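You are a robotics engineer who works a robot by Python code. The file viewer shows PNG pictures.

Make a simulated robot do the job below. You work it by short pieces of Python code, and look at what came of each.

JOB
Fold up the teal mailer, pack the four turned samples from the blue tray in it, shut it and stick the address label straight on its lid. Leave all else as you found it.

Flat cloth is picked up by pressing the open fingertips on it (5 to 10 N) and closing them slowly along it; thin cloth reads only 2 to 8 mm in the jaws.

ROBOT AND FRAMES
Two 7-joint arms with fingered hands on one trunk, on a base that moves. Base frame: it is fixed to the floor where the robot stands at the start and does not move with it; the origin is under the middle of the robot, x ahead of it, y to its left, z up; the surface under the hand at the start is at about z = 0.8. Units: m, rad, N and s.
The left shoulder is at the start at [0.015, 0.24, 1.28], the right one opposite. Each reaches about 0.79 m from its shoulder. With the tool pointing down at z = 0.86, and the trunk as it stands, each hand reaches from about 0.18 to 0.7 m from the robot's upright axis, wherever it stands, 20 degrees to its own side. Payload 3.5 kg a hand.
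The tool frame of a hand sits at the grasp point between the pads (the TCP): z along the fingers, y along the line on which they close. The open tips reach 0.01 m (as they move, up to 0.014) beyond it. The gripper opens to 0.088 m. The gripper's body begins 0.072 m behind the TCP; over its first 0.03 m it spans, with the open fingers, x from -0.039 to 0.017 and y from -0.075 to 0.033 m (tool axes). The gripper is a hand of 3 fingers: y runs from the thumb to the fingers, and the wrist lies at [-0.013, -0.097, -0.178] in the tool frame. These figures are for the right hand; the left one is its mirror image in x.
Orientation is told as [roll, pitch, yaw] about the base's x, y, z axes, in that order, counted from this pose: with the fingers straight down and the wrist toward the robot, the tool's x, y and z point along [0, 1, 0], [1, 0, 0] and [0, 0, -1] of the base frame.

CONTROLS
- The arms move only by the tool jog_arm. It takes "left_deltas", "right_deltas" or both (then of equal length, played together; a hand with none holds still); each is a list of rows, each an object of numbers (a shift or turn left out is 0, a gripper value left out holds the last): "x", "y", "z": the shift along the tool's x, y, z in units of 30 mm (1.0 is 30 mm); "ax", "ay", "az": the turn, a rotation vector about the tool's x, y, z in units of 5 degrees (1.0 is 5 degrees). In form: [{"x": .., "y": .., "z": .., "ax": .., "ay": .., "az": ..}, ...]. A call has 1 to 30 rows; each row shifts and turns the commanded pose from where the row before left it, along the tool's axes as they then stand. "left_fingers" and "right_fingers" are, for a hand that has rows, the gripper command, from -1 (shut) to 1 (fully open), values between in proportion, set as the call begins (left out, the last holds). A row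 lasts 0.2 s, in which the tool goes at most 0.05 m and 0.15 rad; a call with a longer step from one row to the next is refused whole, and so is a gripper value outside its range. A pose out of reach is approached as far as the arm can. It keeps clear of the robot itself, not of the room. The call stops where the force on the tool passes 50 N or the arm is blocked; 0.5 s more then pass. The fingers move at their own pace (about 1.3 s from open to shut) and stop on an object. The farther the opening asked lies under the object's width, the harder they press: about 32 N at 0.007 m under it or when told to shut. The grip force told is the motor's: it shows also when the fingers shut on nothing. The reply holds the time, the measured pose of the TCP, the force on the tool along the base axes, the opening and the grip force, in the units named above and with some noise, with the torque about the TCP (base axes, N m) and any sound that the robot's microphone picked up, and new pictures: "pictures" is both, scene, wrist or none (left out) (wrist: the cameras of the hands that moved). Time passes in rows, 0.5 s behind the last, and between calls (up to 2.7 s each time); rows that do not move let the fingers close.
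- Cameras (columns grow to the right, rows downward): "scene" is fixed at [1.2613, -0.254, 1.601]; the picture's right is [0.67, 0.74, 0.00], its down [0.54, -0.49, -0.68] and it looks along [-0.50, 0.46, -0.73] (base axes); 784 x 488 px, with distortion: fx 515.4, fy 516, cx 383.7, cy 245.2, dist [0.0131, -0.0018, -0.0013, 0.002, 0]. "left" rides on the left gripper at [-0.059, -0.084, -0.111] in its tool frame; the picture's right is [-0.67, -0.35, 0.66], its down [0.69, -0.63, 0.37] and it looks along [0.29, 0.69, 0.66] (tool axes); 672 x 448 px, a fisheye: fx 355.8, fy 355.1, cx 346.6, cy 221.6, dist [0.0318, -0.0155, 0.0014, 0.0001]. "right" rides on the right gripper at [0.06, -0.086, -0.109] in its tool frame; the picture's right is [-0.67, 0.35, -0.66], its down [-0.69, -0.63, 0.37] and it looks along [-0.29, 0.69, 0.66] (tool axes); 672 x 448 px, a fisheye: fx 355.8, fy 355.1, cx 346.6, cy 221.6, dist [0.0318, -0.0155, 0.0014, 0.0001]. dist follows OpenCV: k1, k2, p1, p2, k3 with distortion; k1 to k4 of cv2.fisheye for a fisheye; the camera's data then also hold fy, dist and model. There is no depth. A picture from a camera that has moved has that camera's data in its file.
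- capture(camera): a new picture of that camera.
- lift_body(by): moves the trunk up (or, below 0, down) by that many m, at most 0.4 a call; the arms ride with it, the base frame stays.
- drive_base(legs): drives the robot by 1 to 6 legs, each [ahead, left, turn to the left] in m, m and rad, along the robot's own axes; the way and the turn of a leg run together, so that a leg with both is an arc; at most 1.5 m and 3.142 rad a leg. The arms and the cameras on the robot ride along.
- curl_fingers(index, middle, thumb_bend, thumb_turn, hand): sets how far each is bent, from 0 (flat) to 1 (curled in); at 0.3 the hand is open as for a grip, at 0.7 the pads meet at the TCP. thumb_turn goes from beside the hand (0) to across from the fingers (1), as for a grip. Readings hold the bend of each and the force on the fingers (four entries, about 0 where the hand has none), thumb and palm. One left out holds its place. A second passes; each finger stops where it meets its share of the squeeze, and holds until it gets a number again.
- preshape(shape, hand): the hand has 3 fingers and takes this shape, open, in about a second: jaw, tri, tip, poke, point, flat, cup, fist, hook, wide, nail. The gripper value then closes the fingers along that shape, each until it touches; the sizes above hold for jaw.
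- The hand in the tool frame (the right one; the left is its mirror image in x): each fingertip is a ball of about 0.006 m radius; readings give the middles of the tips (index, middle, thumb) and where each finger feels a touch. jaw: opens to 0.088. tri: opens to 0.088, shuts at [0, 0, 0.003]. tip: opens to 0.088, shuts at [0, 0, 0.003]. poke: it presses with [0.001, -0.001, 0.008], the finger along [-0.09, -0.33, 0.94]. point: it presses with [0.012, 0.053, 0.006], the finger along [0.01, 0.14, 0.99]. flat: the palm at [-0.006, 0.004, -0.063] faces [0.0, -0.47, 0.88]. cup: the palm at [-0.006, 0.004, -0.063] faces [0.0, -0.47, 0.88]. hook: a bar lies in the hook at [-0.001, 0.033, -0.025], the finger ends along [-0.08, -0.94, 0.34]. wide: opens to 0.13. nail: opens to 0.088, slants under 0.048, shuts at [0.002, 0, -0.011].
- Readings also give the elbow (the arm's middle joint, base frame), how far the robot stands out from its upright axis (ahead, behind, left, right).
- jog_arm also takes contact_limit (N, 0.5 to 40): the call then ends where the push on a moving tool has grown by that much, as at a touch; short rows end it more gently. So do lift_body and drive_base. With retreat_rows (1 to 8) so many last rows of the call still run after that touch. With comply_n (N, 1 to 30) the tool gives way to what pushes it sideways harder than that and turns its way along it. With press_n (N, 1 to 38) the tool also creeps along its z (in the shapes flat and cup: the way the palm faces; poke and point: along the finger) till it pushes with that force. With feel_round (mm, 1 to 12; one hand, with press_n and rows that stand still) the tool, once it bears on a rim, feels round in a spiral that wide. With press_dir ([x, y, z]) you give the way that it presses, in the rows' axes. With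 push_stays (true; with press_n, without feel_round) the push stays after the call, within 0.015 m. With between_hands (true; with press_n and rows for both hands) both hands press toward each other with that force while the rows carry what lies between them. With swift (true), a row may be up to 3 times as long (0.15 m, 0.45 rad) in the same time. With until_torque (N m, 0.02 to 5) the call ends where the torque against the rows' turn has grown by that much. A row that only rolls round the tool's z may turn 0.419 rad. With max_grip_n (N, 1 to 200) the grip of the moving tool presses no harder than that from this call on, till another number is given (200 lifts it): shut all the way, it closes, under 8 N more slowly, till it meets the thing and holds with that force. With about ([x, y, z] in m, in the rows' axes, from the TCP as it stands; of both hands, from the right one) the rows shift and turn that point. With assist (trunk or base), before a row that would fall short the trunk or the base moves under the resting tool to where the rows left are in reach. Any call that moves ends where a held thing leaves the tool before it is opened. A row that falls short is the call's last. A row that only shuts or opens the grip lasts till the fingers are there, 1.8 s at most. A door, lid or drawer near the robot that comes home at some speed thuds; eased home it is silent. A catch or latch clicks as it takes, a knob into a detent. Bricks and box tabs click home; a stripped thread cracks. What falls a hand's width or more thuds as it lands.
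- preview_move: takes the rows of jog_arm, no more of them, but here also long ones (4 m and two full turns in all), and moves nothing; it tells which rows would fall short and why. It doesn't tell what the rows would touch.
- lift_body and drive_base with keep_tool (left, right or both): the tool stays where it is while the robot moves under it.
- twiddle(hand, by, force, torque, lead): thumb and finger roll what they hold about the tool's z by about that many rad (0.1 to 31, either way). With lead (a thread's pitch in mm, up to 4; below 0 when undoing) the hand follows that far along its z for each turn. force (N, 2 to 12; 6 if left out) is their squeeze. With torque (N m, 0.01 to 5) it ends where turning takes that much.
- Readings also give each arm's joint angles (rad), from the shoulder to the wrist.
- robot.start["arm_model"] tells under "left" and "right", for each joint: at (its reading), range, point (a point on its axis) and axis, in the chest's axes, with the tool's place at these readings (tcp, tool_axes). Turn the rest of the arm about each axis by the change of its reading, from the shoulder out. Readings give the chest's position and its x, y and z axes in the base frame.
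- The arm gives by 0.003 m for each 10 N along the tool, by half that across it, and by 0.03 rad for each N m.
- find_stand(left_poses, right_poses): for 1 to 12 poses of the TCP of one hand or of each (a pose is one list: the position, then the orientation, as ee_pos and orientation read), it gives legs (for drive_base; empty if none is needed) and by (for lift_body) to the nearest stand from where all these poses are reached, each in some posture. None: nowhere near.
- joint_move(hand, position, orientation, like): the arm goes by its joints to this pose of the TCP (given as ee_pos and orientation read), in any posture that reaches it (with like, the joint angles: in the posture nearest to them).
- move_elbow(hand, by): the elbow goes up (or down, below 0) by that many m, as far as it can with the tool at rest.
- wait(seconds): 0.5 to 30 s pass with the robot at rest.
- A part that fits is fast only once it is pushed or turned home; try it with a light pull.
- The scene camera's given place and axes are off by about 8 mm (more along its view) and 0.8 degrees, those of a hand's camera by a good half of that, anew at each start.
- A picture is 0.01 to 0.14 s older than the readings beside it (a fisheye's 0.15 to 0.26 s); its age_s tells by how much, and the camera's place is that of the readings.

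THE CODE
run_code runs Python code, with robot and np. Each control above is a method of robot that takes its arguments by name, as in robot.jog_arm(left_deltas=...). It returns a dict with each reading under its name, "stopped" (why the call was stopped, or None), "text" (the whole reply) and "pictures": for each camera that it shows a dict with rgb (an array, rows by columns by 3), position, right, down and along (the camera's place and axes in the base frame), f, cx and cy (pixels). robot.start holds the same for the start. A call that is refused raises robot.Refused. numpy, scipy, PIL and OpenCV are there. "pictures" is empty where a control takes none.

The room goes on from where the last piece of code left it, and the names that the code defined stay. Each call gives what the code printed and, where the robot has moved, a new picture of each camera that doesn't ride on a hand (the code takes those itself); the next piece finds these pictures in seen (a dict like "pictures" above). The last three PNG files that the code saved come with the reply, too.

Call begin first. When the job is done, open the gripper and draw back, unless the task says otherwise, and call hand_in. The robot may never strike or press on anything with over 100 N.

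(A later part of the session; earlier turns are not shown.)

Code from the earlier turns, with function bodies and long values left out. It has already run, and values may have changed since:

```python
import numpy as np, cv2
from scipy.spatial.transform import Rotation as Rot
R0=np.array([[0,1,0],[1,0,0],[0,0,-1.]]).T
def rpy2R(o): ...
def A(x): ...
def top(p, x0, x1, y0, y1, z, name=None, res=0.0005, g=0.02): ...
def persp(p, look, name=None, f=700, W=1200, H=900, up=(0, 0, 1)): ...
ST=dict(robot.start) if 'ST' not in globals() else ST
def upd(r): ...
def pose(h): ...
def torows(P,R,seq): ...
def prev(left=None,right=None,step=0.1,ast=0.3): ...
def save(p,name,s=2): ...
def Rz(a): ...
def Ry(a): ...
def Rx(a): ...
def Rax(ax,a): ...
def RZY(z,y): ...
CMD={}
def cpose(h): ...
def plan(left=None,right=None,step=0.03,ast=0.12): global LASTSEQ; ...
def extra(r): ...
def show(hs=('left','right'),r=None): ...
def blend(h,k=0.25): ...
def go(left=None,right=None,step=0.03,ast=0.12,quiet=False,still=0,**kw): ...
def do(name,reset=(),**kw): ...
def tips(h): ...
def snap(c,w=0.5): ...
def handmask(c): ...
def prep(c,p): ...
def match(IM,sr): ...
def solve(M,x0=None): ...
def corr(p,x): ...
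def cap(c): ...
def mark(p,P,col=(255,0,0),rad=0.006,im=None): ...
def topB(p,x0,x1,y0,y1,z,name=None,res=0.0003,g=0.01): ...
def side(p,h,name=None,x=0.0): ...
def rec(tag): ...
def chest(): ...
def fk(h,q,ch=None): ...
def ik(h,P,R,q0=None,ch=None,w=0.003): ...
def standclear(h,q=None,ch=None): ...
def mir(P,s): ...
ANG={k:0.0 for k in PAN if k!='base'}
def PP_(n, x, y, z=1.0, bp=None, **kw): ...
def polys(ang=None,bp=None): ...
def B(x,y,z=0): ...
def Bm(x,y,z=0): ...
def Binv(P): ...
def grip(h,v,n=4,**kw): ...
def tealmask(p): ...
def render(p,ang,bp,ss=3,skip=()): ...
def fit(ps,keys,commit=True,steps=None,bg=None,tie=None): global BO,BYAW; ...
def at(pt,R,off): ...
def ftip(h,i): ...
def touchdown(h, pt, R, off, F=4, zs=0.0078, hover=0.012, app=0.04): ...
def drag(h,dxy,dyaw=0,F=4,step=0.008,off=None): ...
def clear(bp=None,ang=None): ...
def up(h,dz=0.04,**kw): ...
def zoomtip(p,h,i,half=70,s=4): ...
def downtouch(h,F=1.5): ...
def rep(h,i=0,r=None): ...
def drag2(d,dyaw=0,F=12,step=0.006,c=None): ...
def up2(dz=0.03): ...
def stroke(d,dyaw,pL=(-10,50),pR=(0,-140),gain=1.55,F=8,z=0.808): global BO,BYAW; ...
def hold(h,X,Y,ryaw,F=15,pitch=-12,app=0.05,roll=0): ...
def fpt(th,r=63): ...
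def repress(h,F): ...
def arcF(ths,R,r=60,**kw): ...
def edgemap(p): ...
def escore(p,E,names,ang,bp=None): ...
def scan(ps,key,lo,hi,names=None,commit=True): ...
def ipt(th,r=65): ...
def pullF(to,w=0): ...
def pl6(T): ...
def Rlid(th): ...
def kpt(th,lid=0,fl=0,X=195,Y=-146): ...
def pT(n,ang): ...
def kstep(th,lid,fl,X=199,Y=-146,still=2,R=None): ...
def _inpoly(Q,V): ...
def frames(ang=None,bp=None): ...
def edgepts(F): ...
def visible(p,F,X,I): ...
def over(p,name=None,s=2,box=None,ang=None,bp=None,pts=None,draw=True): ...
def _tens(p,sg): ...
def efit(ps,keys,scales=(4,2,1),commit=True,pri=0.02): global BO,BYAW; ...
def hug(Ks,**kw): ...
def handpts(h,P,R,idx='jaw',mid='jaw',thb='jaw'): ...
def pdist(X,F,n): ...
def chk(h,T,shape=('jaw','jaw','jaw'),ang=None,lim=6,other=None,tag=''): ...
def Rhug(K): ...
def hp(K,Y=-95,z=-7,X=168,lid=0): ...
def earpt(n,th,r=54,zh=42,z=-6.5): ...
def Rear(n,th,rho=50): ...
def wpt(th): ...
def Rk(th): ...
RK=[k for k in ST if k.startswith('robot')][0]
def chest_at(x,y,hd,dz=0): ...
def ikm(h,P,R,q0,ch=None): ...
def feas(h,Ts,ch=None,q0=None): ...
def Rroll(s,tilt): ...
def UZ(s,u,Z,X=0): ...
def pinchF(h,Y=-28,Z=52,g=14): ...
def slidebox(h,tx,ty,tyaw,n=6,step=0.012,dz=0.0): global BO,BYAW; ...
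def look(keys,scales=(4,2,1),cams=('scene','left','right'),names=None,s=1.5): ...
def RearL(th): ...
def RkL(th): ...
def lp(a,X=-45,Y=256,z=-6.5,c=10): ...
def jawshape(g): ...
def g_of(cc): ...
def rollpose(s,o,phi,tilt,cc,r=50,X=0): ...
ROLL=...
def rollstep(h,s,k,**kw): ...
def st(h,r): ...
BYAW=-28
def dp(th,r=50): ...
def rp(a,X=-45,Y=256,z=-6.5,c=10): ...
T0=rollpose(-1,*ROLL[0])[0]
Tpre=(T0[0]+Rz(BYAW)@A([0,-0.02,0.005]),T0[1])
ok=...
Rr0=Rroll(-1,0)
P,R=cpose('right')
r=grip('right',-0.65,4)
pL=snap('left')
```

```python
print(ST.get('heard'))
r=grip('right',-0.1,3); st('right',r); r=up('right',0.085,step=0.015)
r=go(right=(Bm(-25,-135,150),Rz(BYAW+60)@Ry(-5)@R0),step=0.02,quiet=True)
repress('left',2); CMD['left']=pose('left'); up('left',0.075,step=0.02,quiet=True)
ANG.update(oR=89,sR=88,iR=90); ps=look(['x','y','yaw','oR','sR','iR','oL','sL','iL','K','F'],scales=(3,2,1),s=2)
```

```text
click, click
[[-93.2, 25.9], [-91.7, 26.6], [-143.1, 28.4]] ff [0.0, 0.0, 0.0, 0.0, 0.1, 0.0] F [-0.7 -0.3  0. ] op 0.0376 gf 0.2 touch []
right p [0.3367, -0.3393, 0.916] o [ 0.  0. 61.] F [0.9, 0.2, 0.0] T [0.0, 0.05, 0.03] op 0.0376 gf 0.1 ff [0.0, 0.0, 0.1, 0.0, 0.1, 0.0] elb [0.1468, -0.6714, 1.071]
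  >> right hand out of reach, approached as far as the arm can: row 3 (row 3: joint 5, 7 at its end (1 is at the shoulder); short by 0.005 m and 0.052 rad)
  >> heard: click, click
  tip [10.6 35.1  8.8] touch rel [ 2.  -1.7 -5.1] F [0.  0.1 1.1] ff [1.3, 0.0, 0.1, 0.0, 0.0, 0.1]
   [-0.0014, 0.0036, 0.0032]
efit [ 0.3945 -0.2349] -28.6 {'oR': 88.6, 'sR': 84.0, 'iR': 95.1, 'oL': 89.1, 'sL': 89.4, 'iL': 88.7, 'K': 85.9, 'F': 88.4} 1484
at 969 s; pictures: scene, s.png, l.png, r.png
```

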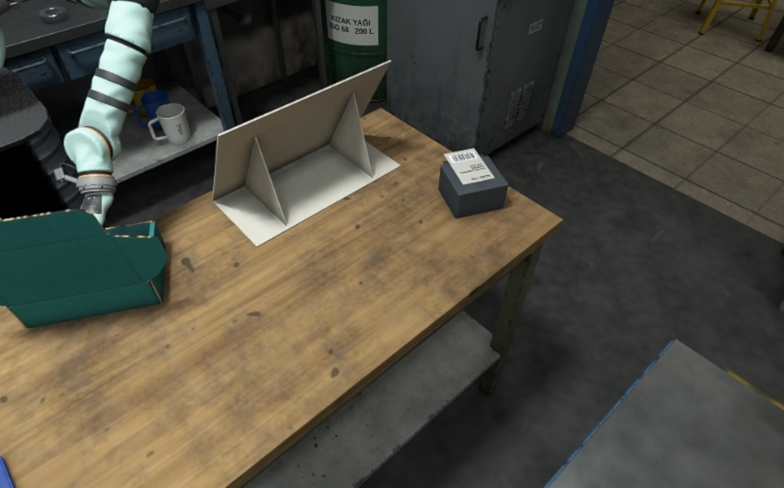

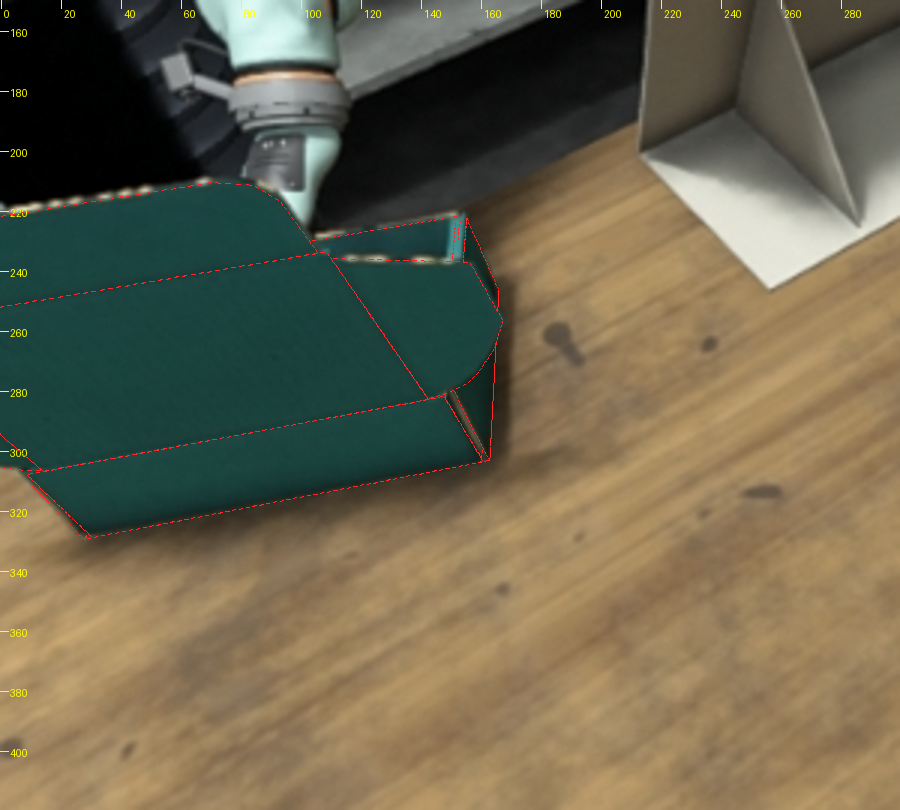

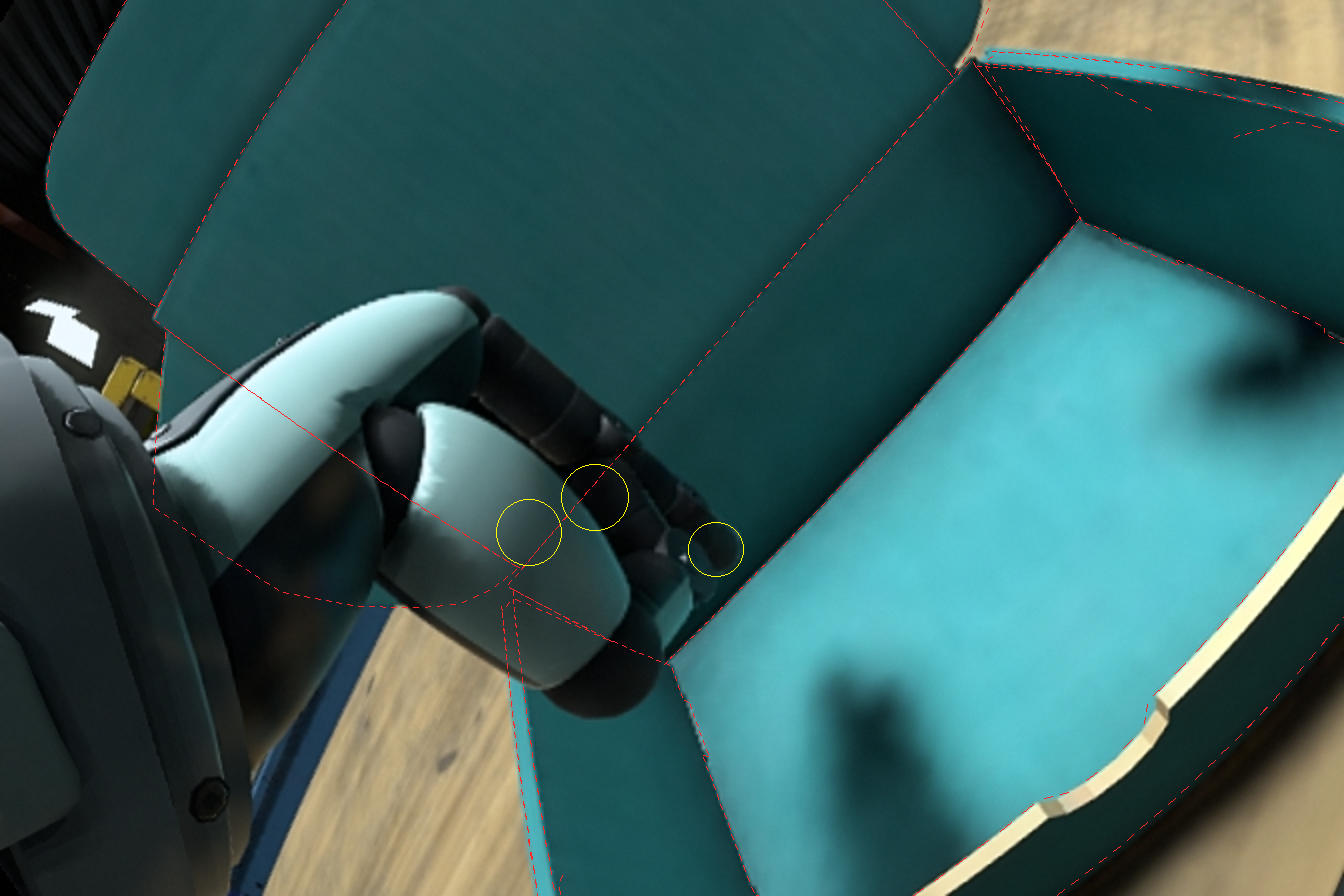

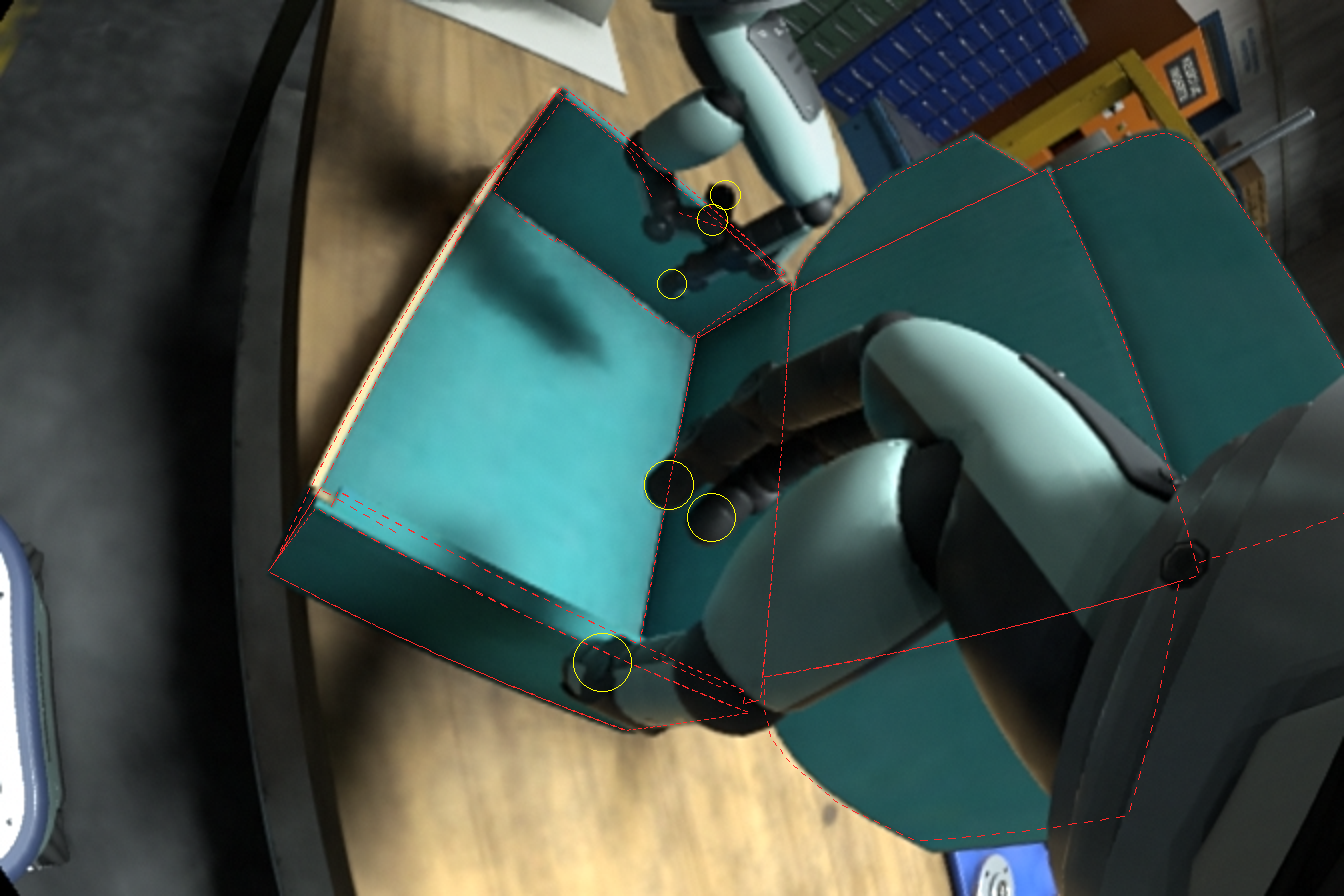

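```python
r=go(left=(A([0.27,-0.02,1.0]),Rz(-35)@Ry(-15)@R0),step=0.03,quiet=True); print(standclear('left'))
T=(Bm(-20,-20,110),Rz(BYAW+25)@Ry(-5)@R0); chk('right',T,jawshape(-0.1),lim=15)
r=go(right=T,step=0.02); pR=snap('right',1.0)
persp(pR,Bm(0,114,10),'a.png',f=1500,W=1200,H=500)
r=go(right=(A([0.27,-0.50,1.0]),Rz(30)@Ry(-15)@R0),step=0.03,quiet=True)
T=(Bm(-20,20,110),Rz(BYAW-25)@Ry(-5)@R0)
r=go(left=T,step=0.02); pL=snap('left',1.0); print(standclear('left'))
persp(pL,Bm(0,-114,10),'b.png',f=1500,W=1200,H=500);
```

```text
0.127
 {}
  >> right hand out of reach, approached as far as the arm can: row 1 (row 1: joint 5, 7 at its end (1 is at the shoulder); short by 0.013 m and 0.105 rad)
right p [0.3206, -0.3413, 0.9337] o [ 0.1 -2.4 46. ] F [0.3, 0.0, 0.6] T [-0.01, 0.01, 0.06] op 0.0373 gf 0.1 ff [0.0, 0.0, 0.0, 0.0, 0.0, 0.0] elb [0.1145, -0.6622, 1.0259]
left p [0.3848, -0.2088, 0.9083] o [ -0.1  -5.  -53.6] F [0.4, -1.0, 0.1] T [0.02, 0.02, 0.0] op 0.0 gf 0.0 ff [0.1, 0.0, 0.1, 0.1, 0.1, 0.1] elb [0.2164, 0.0584, 1.286]
0.164
at 979 s; pictures: scene, a.png, b.png
```

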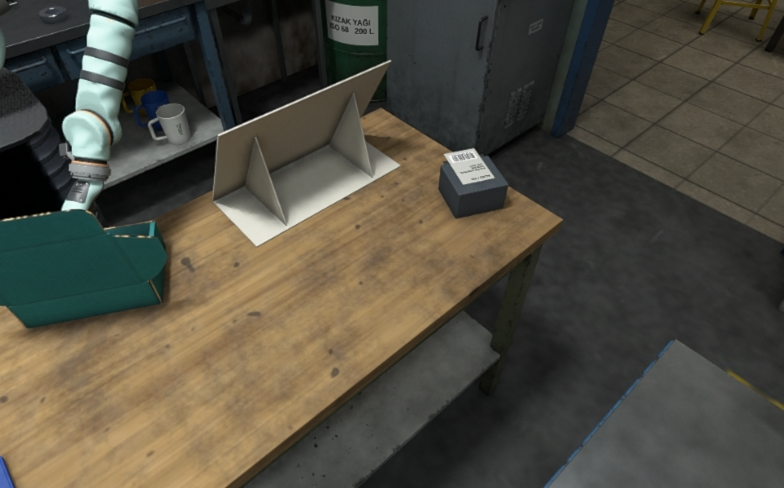

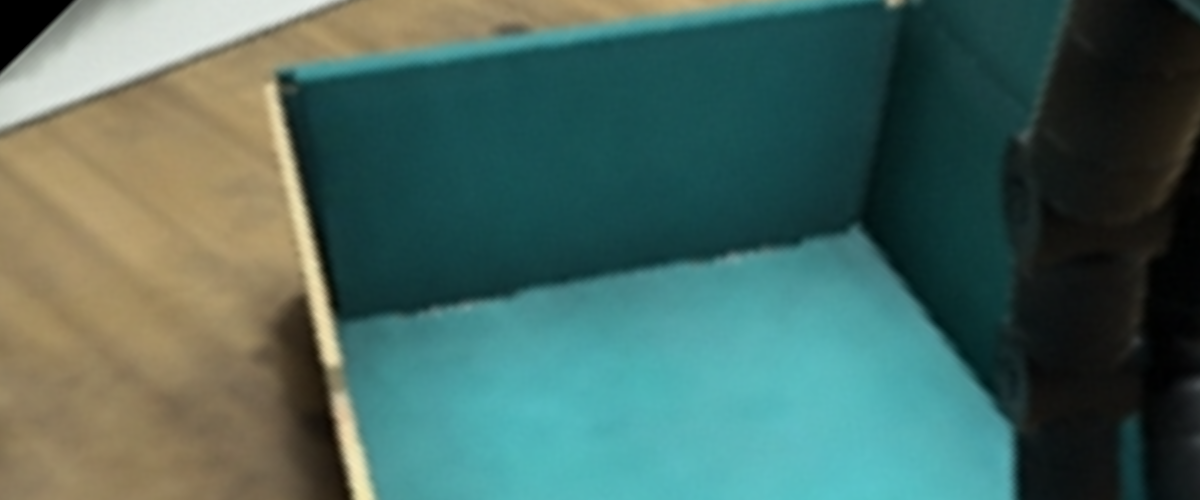

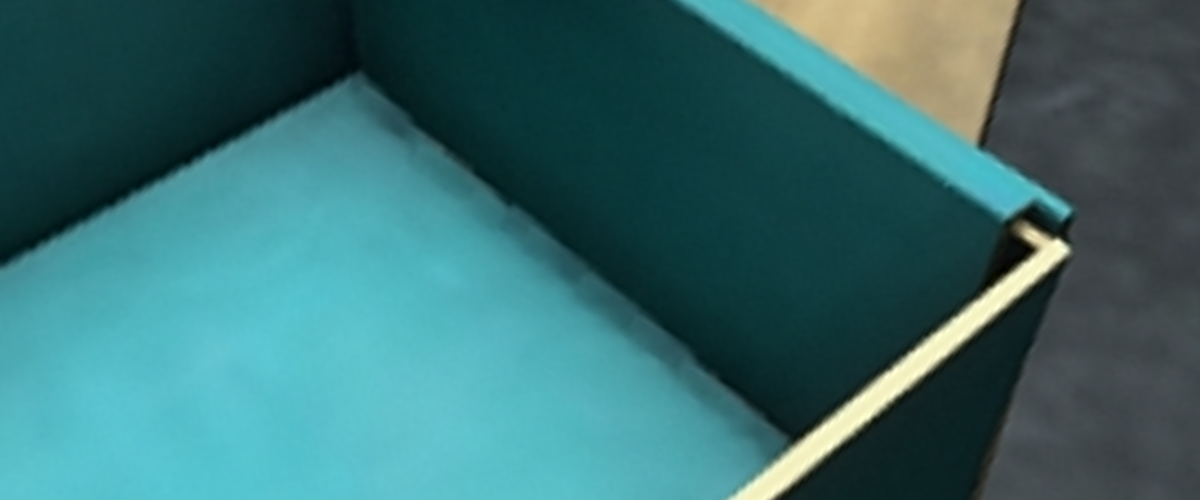

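```python
r=go(left=(A([0.25,-0.10,1.02]),Rz(-20)@Ry(-15)@R0),step=0.03,quiet=True)
print(ST['left_joint angles'],ST['right_joint angles'])
q,e,m,j=ikm('right',A([0.33,-0.50,1.0]),Rz(10)@Ry(-10)@R0,A([1.1,0.72,-1.6,1.5,0.3,-0.5,1.2])); print(q,e,m,j)
```

```text
>> left hand out of reach, approached as far as the arm can: row 6 (row 6: joint 4 at its end (1 is at the shoulder); short by 0.007 m and 0.017 rad)
[2.051, 1.19, -2.442, 2.513, 0.237, -0.981, 2.386] [0.096, 0.749, -0.031, 2.459, -2.805, 1.531, 2.89]
[ 1.255   1.4102 -1.4305  2.3458  0.8541 -1.1563  1.7702] 0.00012194882955566375 0.16743489260748712 4
at 981 s; pictures: scene
```

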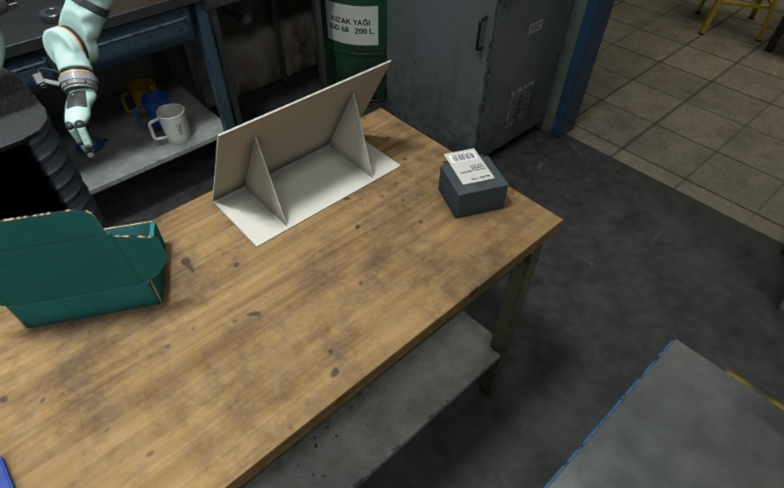

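```python
r=go(left=(A([0.16,0.12,0.95]),Rz(0)@Ry(-25)@R0),step=0.03); print(standclear('left'),ST['left_joint angles'])
r=do('drive_base',legs=[[0,-0.15,0]]); print(ST[RK]); show()
def rpy(R): return Rot.from_matrix(R@R0.T).as_euler('xyz').tolist()
Pt=A([0.33,-0.70,0.98]); Rt=Rz(0)@Ry(-10)@R0
q,e,m,j=ikm('right',Pt,Rt,A([1.1,0.72,-1.6,1.5,0.3,-0.5,1.2])); print(q,e,m,j, np.abs(rpy2R(rpy(Rt))-Rt).max())
r=do('joint_move',hand='right',position=Pt.tolist(),orientation=rpy(Rt),like=q.tolist()); show('right'); print(ST['right_joint angles'])
pR=snap('right'); save(pR,'r.png',2)
```

```text
>> left hand out of reach, approached as far as the arm can: row 1 (row 1: joint 3, 4 at its end (1 is at the shoulder); short by 0.022 m and 0.052 rad)
left p [0.2707, -0.1163, 0.9975] o [  0.5 -13.1 -25.9] F [0.9, 0.5, 0.1] T [-0.02, 0.03, 0.02] op 0.0 gf 0.0 ff [0.0, 0.0, 0.0, 0.0, 0.1, 0.0] elb [0.1405, 0.1218, 1.3835]
0.177 [2.114, 1.129, -2.55, 2.512, 0.159, -0.986, 2.51]
[-0.119, -0.4383, -0.008]
left p [0.2708, -0.2725, 0.9977] o [  0.5 -13.1 -26.1] F [0.3, 0.0, 0.1] T [0.0, 0.0, 0.0] op 0.0 gf 0.0 ff [0.0, 0.0, 0.0, 0.0, 0.0, 0.0] elb [0.1426, -0.0322, 1.383]
right p [0.2692, -0.6547, 0.997] o [  0.1 -15.   29.4] F [0.5, 0.1, -0.6] T [0.0, 0.0, 0.0] op 0.0373 gf 0.0 ff [0.1, 0.1, 0.0, 0.1, 0.0, 0.1] elb [-0.0482, -0.8809, 0.9987]
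[ 1.1459  1.4514 -1.4074  2.3222  0.7916 -1.2174  1.8981] 0.00011298145684445035 0.19108144414325468 4 2.7755575615628914e-17
right p [0.3302, -0.6998, 0.9811] o [  0.1 -10.1  -0.2] F [-0.6, 0.0, -0.9] T [-0.02, 0.01, 0.01] op 0.0376 gf 0.1 ff [0.0, 0.1, 0.0, 0.0, 0.1, 0.0] elb [0.0666, -0.943, 1.2371]
[1.098, 1.463, -1.34, 2.335, 0.813, -1.23, 1.878]
at 988 s; pictures: scene, r.png
```

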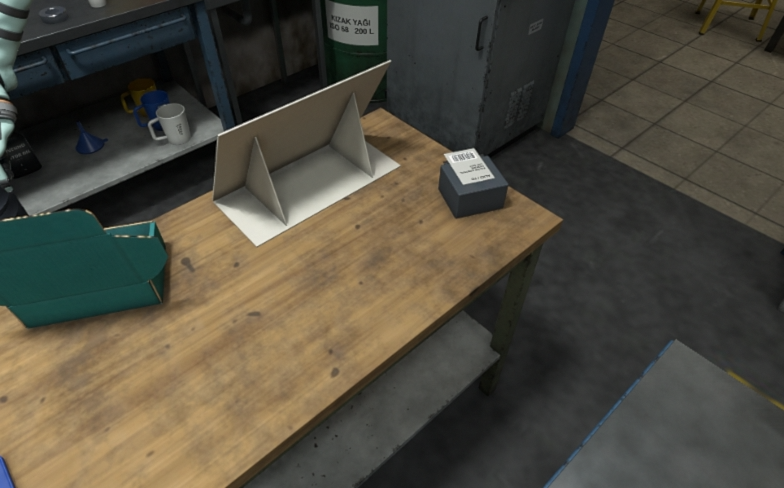

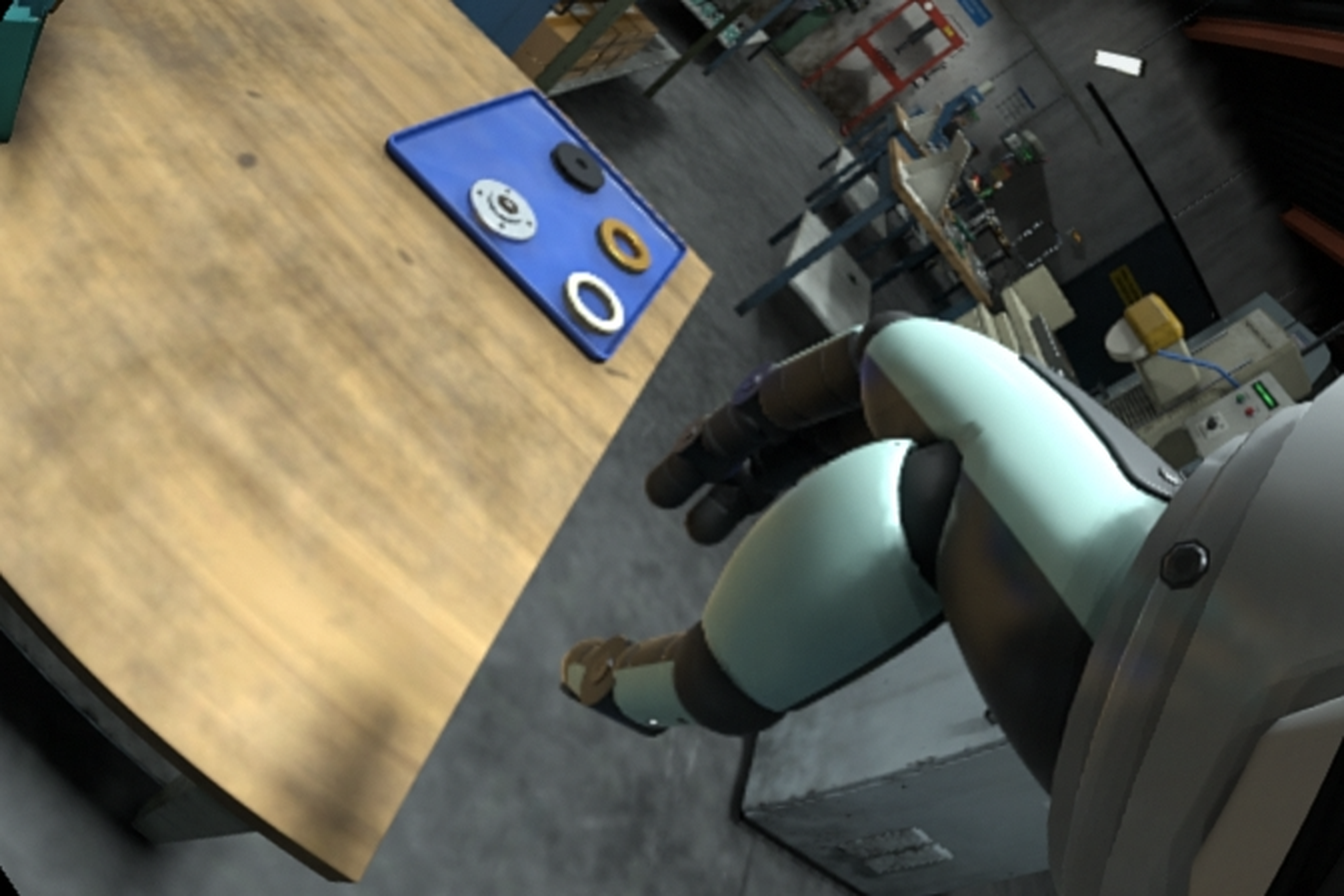

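```python
Rl0=Rz(-26)@Ry(-15)@R0
W=[(A([0.27,-0.05,0.97]),Rl0),(A([0.17,0.0,0.90]),Rl0),(A([0.10,0.02,0.86]),Rl0)]
r=prev(left=W)
if 'every row' in r['text']:
    r=go(left=W,step=0.03); print(standclear('left'),ST['left_joint angles'])
    r=do('drive_base',legs=[[0.11,0,0.008]]); print(ST[RK]); show(); print(standclear('left'))
    T=(A([0.60,-0.635,0.90]),Rz(0)@Ry(-5)@R0); r=prev(right=T)
    r=go(right=T,step=0.03); pR=snap('right'); save(pR,'r.png',2); top(pR,0.60,0.88,-0.73,-0.46,0.812,'t.png',res=0.0003)
```

```text
left hand would fall short: row 4, 5, 6 (row 4: joint 7 at its end (1 is at the shoulder); short by 0.056 m and 0.017 rad; another posture of the arm reaches the last pose; with assist the robot looks for a place from which the rows are in reach)
left fingertips at the last pose, as now bent (base frame): [[0.101, 0.019, 0.856], [0.092, 0.035, 0.897], [0.087, 0.022, 0.891]]
at 988 s; pictures: scene
```

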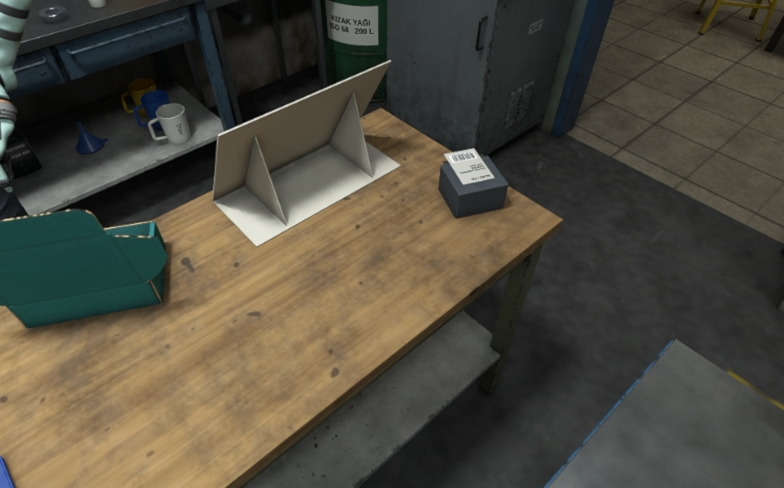

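```python
r=go(left=(A([0.26,-0.09,0.97]),Rl0),step=0.03); print(ST['left_joint angles'])
r=do('move_elbow',hand='left',by=-0.25); show('left'); print(ST['left_joint angles'],standclear('left'))
W=[(A([0.17,-0.02,0.90]),Rz(0)@Ry(-25)@R0),(A([0.10,0.0,0.84]),Rz(0)@Ry(-25)@R0)]
r=prev(left=W)
if 'every row' in r['text']:
    r=go(left=W,step=0.03); print(standclear('left'),ST['left_joint angles'])
```

```text
left p [0.2602, -0.088, 0.971] o [ -0.1 -14.7 -26.1] F [-0.4, 0.3, 0.5] T [-0.04, 0.02, -0.01] op 0.0 gf 0.0 ff [0.0, 0.0, 0.1, 0.1, 0.0, 0.0] elb [-0.045, 0.0887, 1.3131]
[1.742, 1.915, -2.381, 2.265, -0.438, -0.183, 2.002]
  >> left hand out of reach, approached as far as the arm can: row 1
left p [0.262, -0.0886, 0.9698] o [ -0.3 -15.1 -26. ] F [-0.2, 0.3, 0.0] T [0.01, 0.03, 0.03] op 0.0 gf 0.0 ff [0.1, 0.0, 0.0, 0.0, 0.0, 0.0] elb [-0.0583, 0.0902, 1.2969]
[1.993, 1.976, -2.58, 2.278, -0.073, -0.148, 1.6] 0.157
every row is in reach
left fingertips at the last pose, as now bent (base frame): [[0.102, -0.001, 0.836], [0.081, 0.009, 0.873], [0.083, -0.004, 0.868]]
left p [0.1, 0.0026, 0.8377] o [ -0.2 -25.1  -0.1] F [0.4, -0.2, 0.5] T [-0.03, -0.01, -0.01] op 0.0 gf 0.0 ff [0.0, 0.0, 0.0, 0.0, 0.0, 0.1] elb [-0.0794, 0.105, 1.2332]
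0.202 [-0.124, 1.733, -1.307, 2.152, -0.97, -1.265, 3.016]
at 996 s; pictures: scene
```

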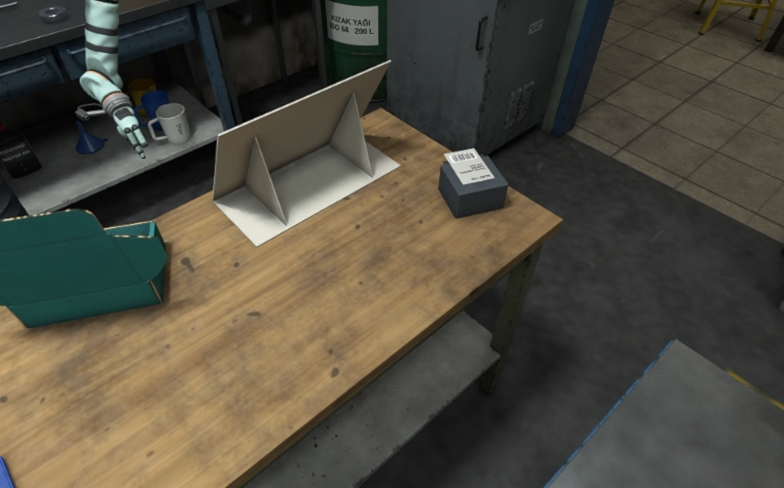

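```python
r=do('drive_base',legs=[[0.11,0,0.008]]); print(ST[RK]); show(); print(standclear('left'))
T=(A([0.61,-0.645,0.90]),Rz(0)@Ry(-5)@R0); r=prev(right=T)
r=go(right=T,step=0.03); pR=snap('right'); save(pR,'r.png',2); top(pR,0.60,0.88,-0.73,-0.46,0.812,'t.png',res=0.0003);
```

```text
[-0.0041, -0.4359, 0.002]
left p [0.2091, 0.0035, 0.8369] o [  0.  -25.2   0.3] F [0.3, 0.1, 1.0] T [0.02, 0.0, -0.03] op 0.0 gf 0.0 ff [0.1, 0.0, 0.0, 0.0, 0.1, 0.0] elb [0.027, 0.1056, 1.2316]
right p [0.4423, -0.6963, 0.9802] o [  0.1 -10.    0.2] F [-0.5, -0.3, 0.2] T [0.01, 0.0, 0.01] op 0.0376 gf 0.1 ff [0.0, 0.0, 0.0, 0.1, 0.0, 0.0] elb [0.1845, -0.9453, 1.2388]
0.096
every row is in reach
right fingertips at the last pose, as now bent (base frame): [[0.636, -0.64, 0.898], [0.637, -0.654, 0.899], [0.585, -0.645, 0.896]]
right p [0.6126, -0.6445, 0.9004] o [ 0.1 -4.9  0.1] F [-1.2, 0.1, 0.5] T [0.02, 0.06, 0.03] op 0.0376 gf 0.1 ff [0.0, 0.0, 0.0, 0.0, 0.0, 0.0] elb [0.2935, -0.8334, 1.1725]
at 1000 s; pictures: scene, r.png, t.png
```

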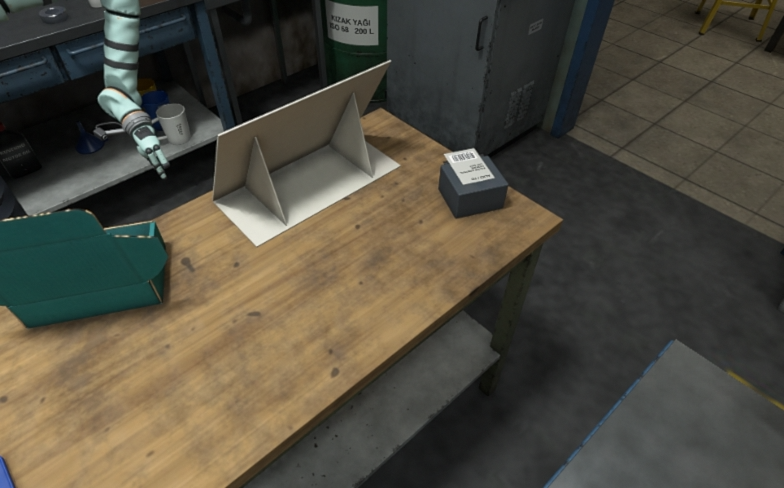

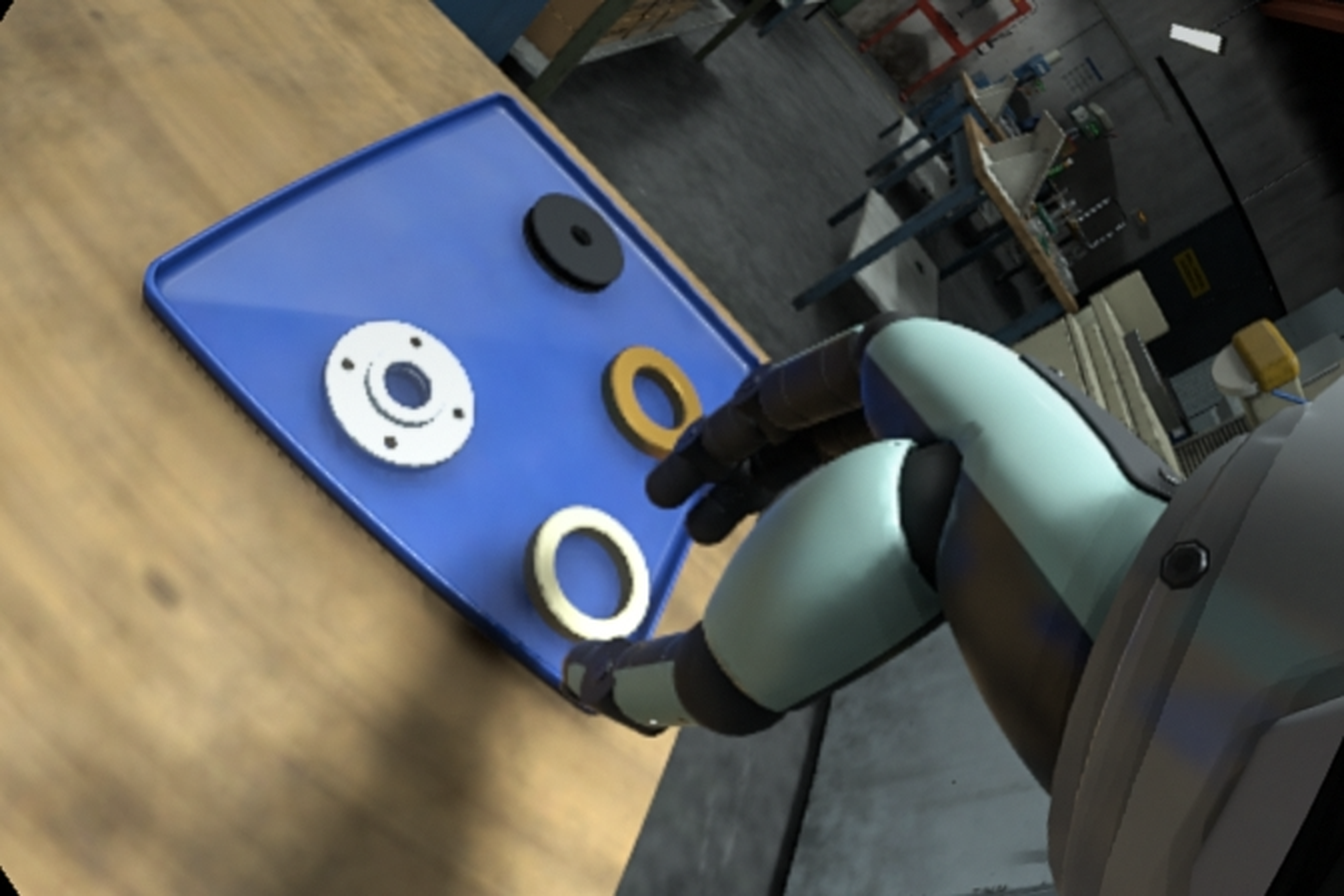

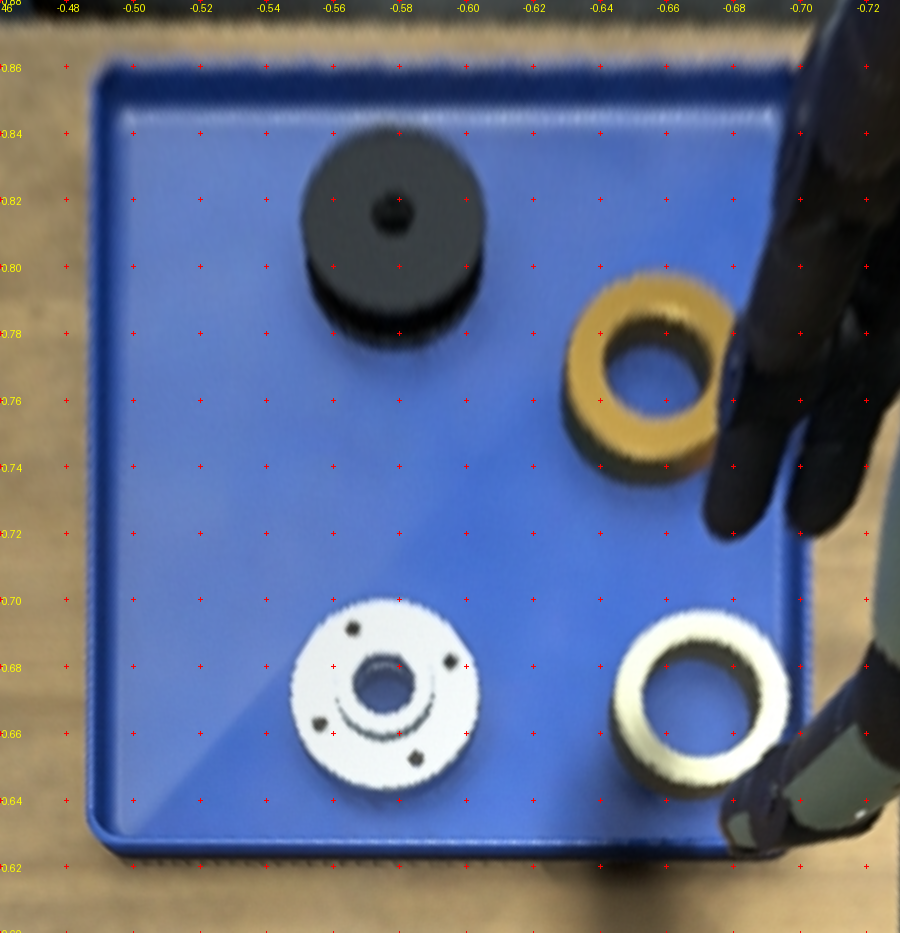

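```python
grip('right',-0.45,4)
Rt=Rz(0)@Ry(-3)@R0; P=A([0.627,-0.620,0.8125])
r=go(right=(P+[0,0,0.012],Rt),step=0.015)
r=go(right=(P+[0,0,-0.004],Rt),step=0.002,contact_limit=2.0); print(tips('right'))
P,R=pose('right'); r=go(right=(A([P[0],P[1],P[2]+0.0012]),Rt),quiet=True)
r=grip('right',-1,7,max_grip_n=10); show('right'); print(tips('right'))
P,R=cpose('right'); r=go(right=(P+[-0.04,0,0],R),step=0.008)
pR=snap('right'); save(pR,'r.png',2)
```

```text
right p [0.6274, -0.6212, 0.8255] o [-0.2 -3.   0.1] F [-0.5, 0.9, -0.1] T [0.0, 0.01, 0.02] op 0.0236 gf 0.0 ff [0.0, 0.0, 0.0, 0.1, 0.0, 0.0] elb [0.3116, -0.784, 1.1281]
  >> stopped in row 8 (right hand): the force on the tool changed by as much as was asked; the commanded pose now lies on the row's line, as far along as the tool got
right p [0.6293, -0.6213, 0.8129] o [-0.2 -3.   0.1] F [0.4, 0.1, 0.5] T [-0.01, 0.0, -0.01] op 0.0242 gf 0.0 ff [0.6, 0.1, 0.0, 0.1, 0.0, 0.0] elb [0.3085, -0.7738, 1.1208]
[[ 0.647  -0.6158  0.8103]
 [ 0.6471 -0.6303  0.8106]
 [ 0.6113 -0.6213  0.8087]]
right p [0.6272, -0.6209, 0.8142] o [ 0.1 -3.3 -0.1] F [1.2, -1.1, 0.0] T [0.0, 0.01, -0.08] op 0.0 gf 10.6 ff [8.9, 1.9, 0.0, 0.1, 10.0, 0.0] elb [0.3106, -0.7827, 1.1199]
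[[ 0.6313 -0.6148  0.8104]
 [ 0.6319 -0.6293  0.8127]
 [ 0.6199 -0.6208  0.8128]]
right p [0.5893, -0.6215, 0.8149] o [ 0.1 -3.3 -0.1] F [2.0, -0.7, 0.9] T [0.03, 0.0, -0.03] op 0.0 gf 9.5 ff [8.9, 2.2, 0.1, 0.0, 9.2, 0.0] elb [0.2948, -0.8108, 1.1201]
at 1011 s; pictures: scene, r.png
```

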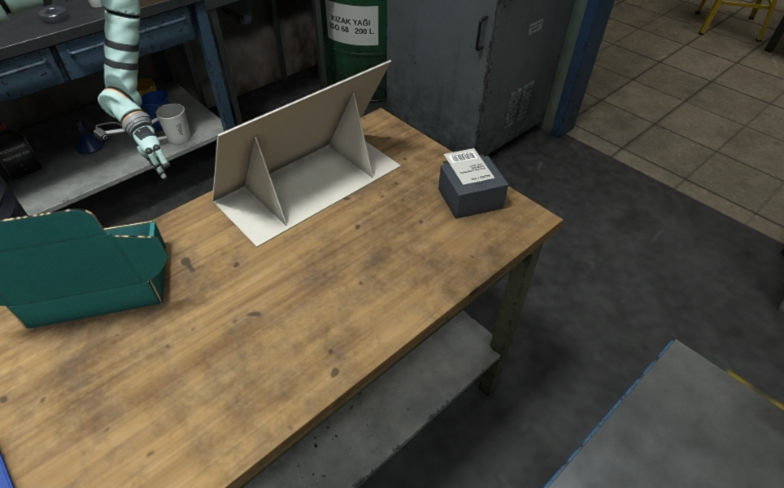

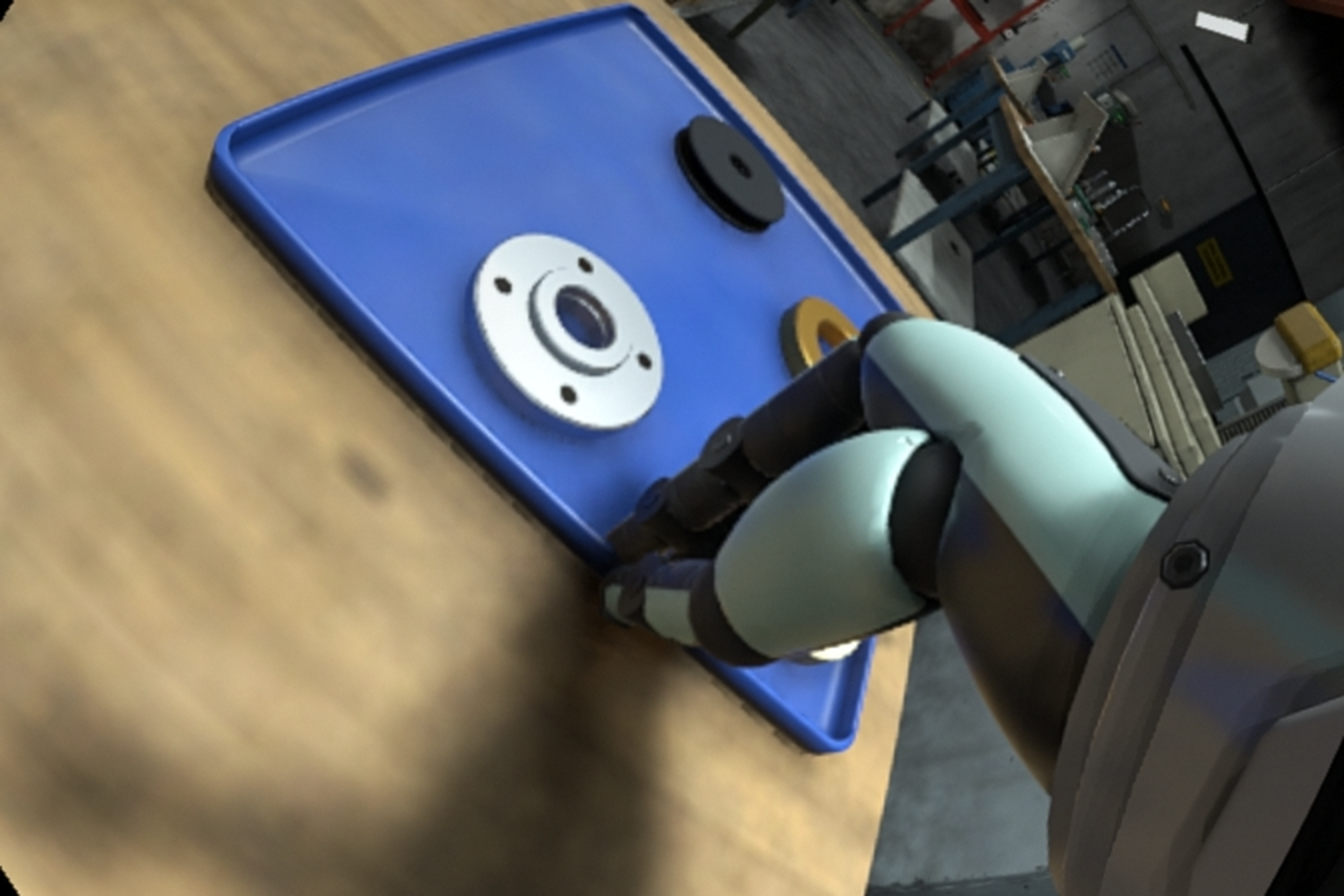

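```python
P,R=cpose('right'); T=(A([0.39,-0.618,P[2]-0.0005]),R); r=prev(right=T)
r=go(right=(A([0.50,-0.619,P[2]-0.0005]),R),step=0.012)
r=go(right=T,step=0.012)
grip('right',-0.5,4); up('right',0.05,step=0.02,quiet=True)
r=go(right=(A([0.44,-0.66,0.92]),Rz(0)@Ry(5)@R0),step=0.02)
pR=snap('right'); save(pR,'r.png',2); top(pR,0.37,0.65,-0.73,-0.46,0.812,'t.png',res=0.0003); pA=pR
```

```text
every row is in reach
right fingertips at the last pose, as now bent (base frame): [[0.393, -0.612, 0.81], [0.394, -0.627, 0.811], [0.383, -0.617, 0.811]]
right p [0.4992, -0.6187, 0.8142] o [ 0.1 -3.3 -0.1] F [2.1, -0.3, 1.8] T [0.03, -0.01, -0.01] op 0.0 gf 10.2 ff [9.3, 2.1, 0.0, 0.0, 8.9, 0.0] elb [0.2594, -0.8547, 1.1095]
right p [0.388, -0.6163, 0.8146] o [ 0.5 -3.  -0.1] F [2.1, -0.1, 1.7] T [-0.02, -0.02, -0.03] op 0.0 gf 9.9 ff [9.1, 2.5, 0.0, 0.1, 9.7, 0.1] elb [0.2148, -0.8902, 1.0933]
right p [0.439, -0.6599, 0.9214] o [ 0.3  4.6 -0.1] F [-0.8, 0.8, -0.3] T [-0.03, 0.04, 0.02] op 0.0221 gf 0.0 ff [0.1, 0.1, 0.0, 0.1, 0.1, 0.1] elb [0.2219, -0.913, 1.1894]
at 1020 s; pictures: scene, r.png, t.png
```

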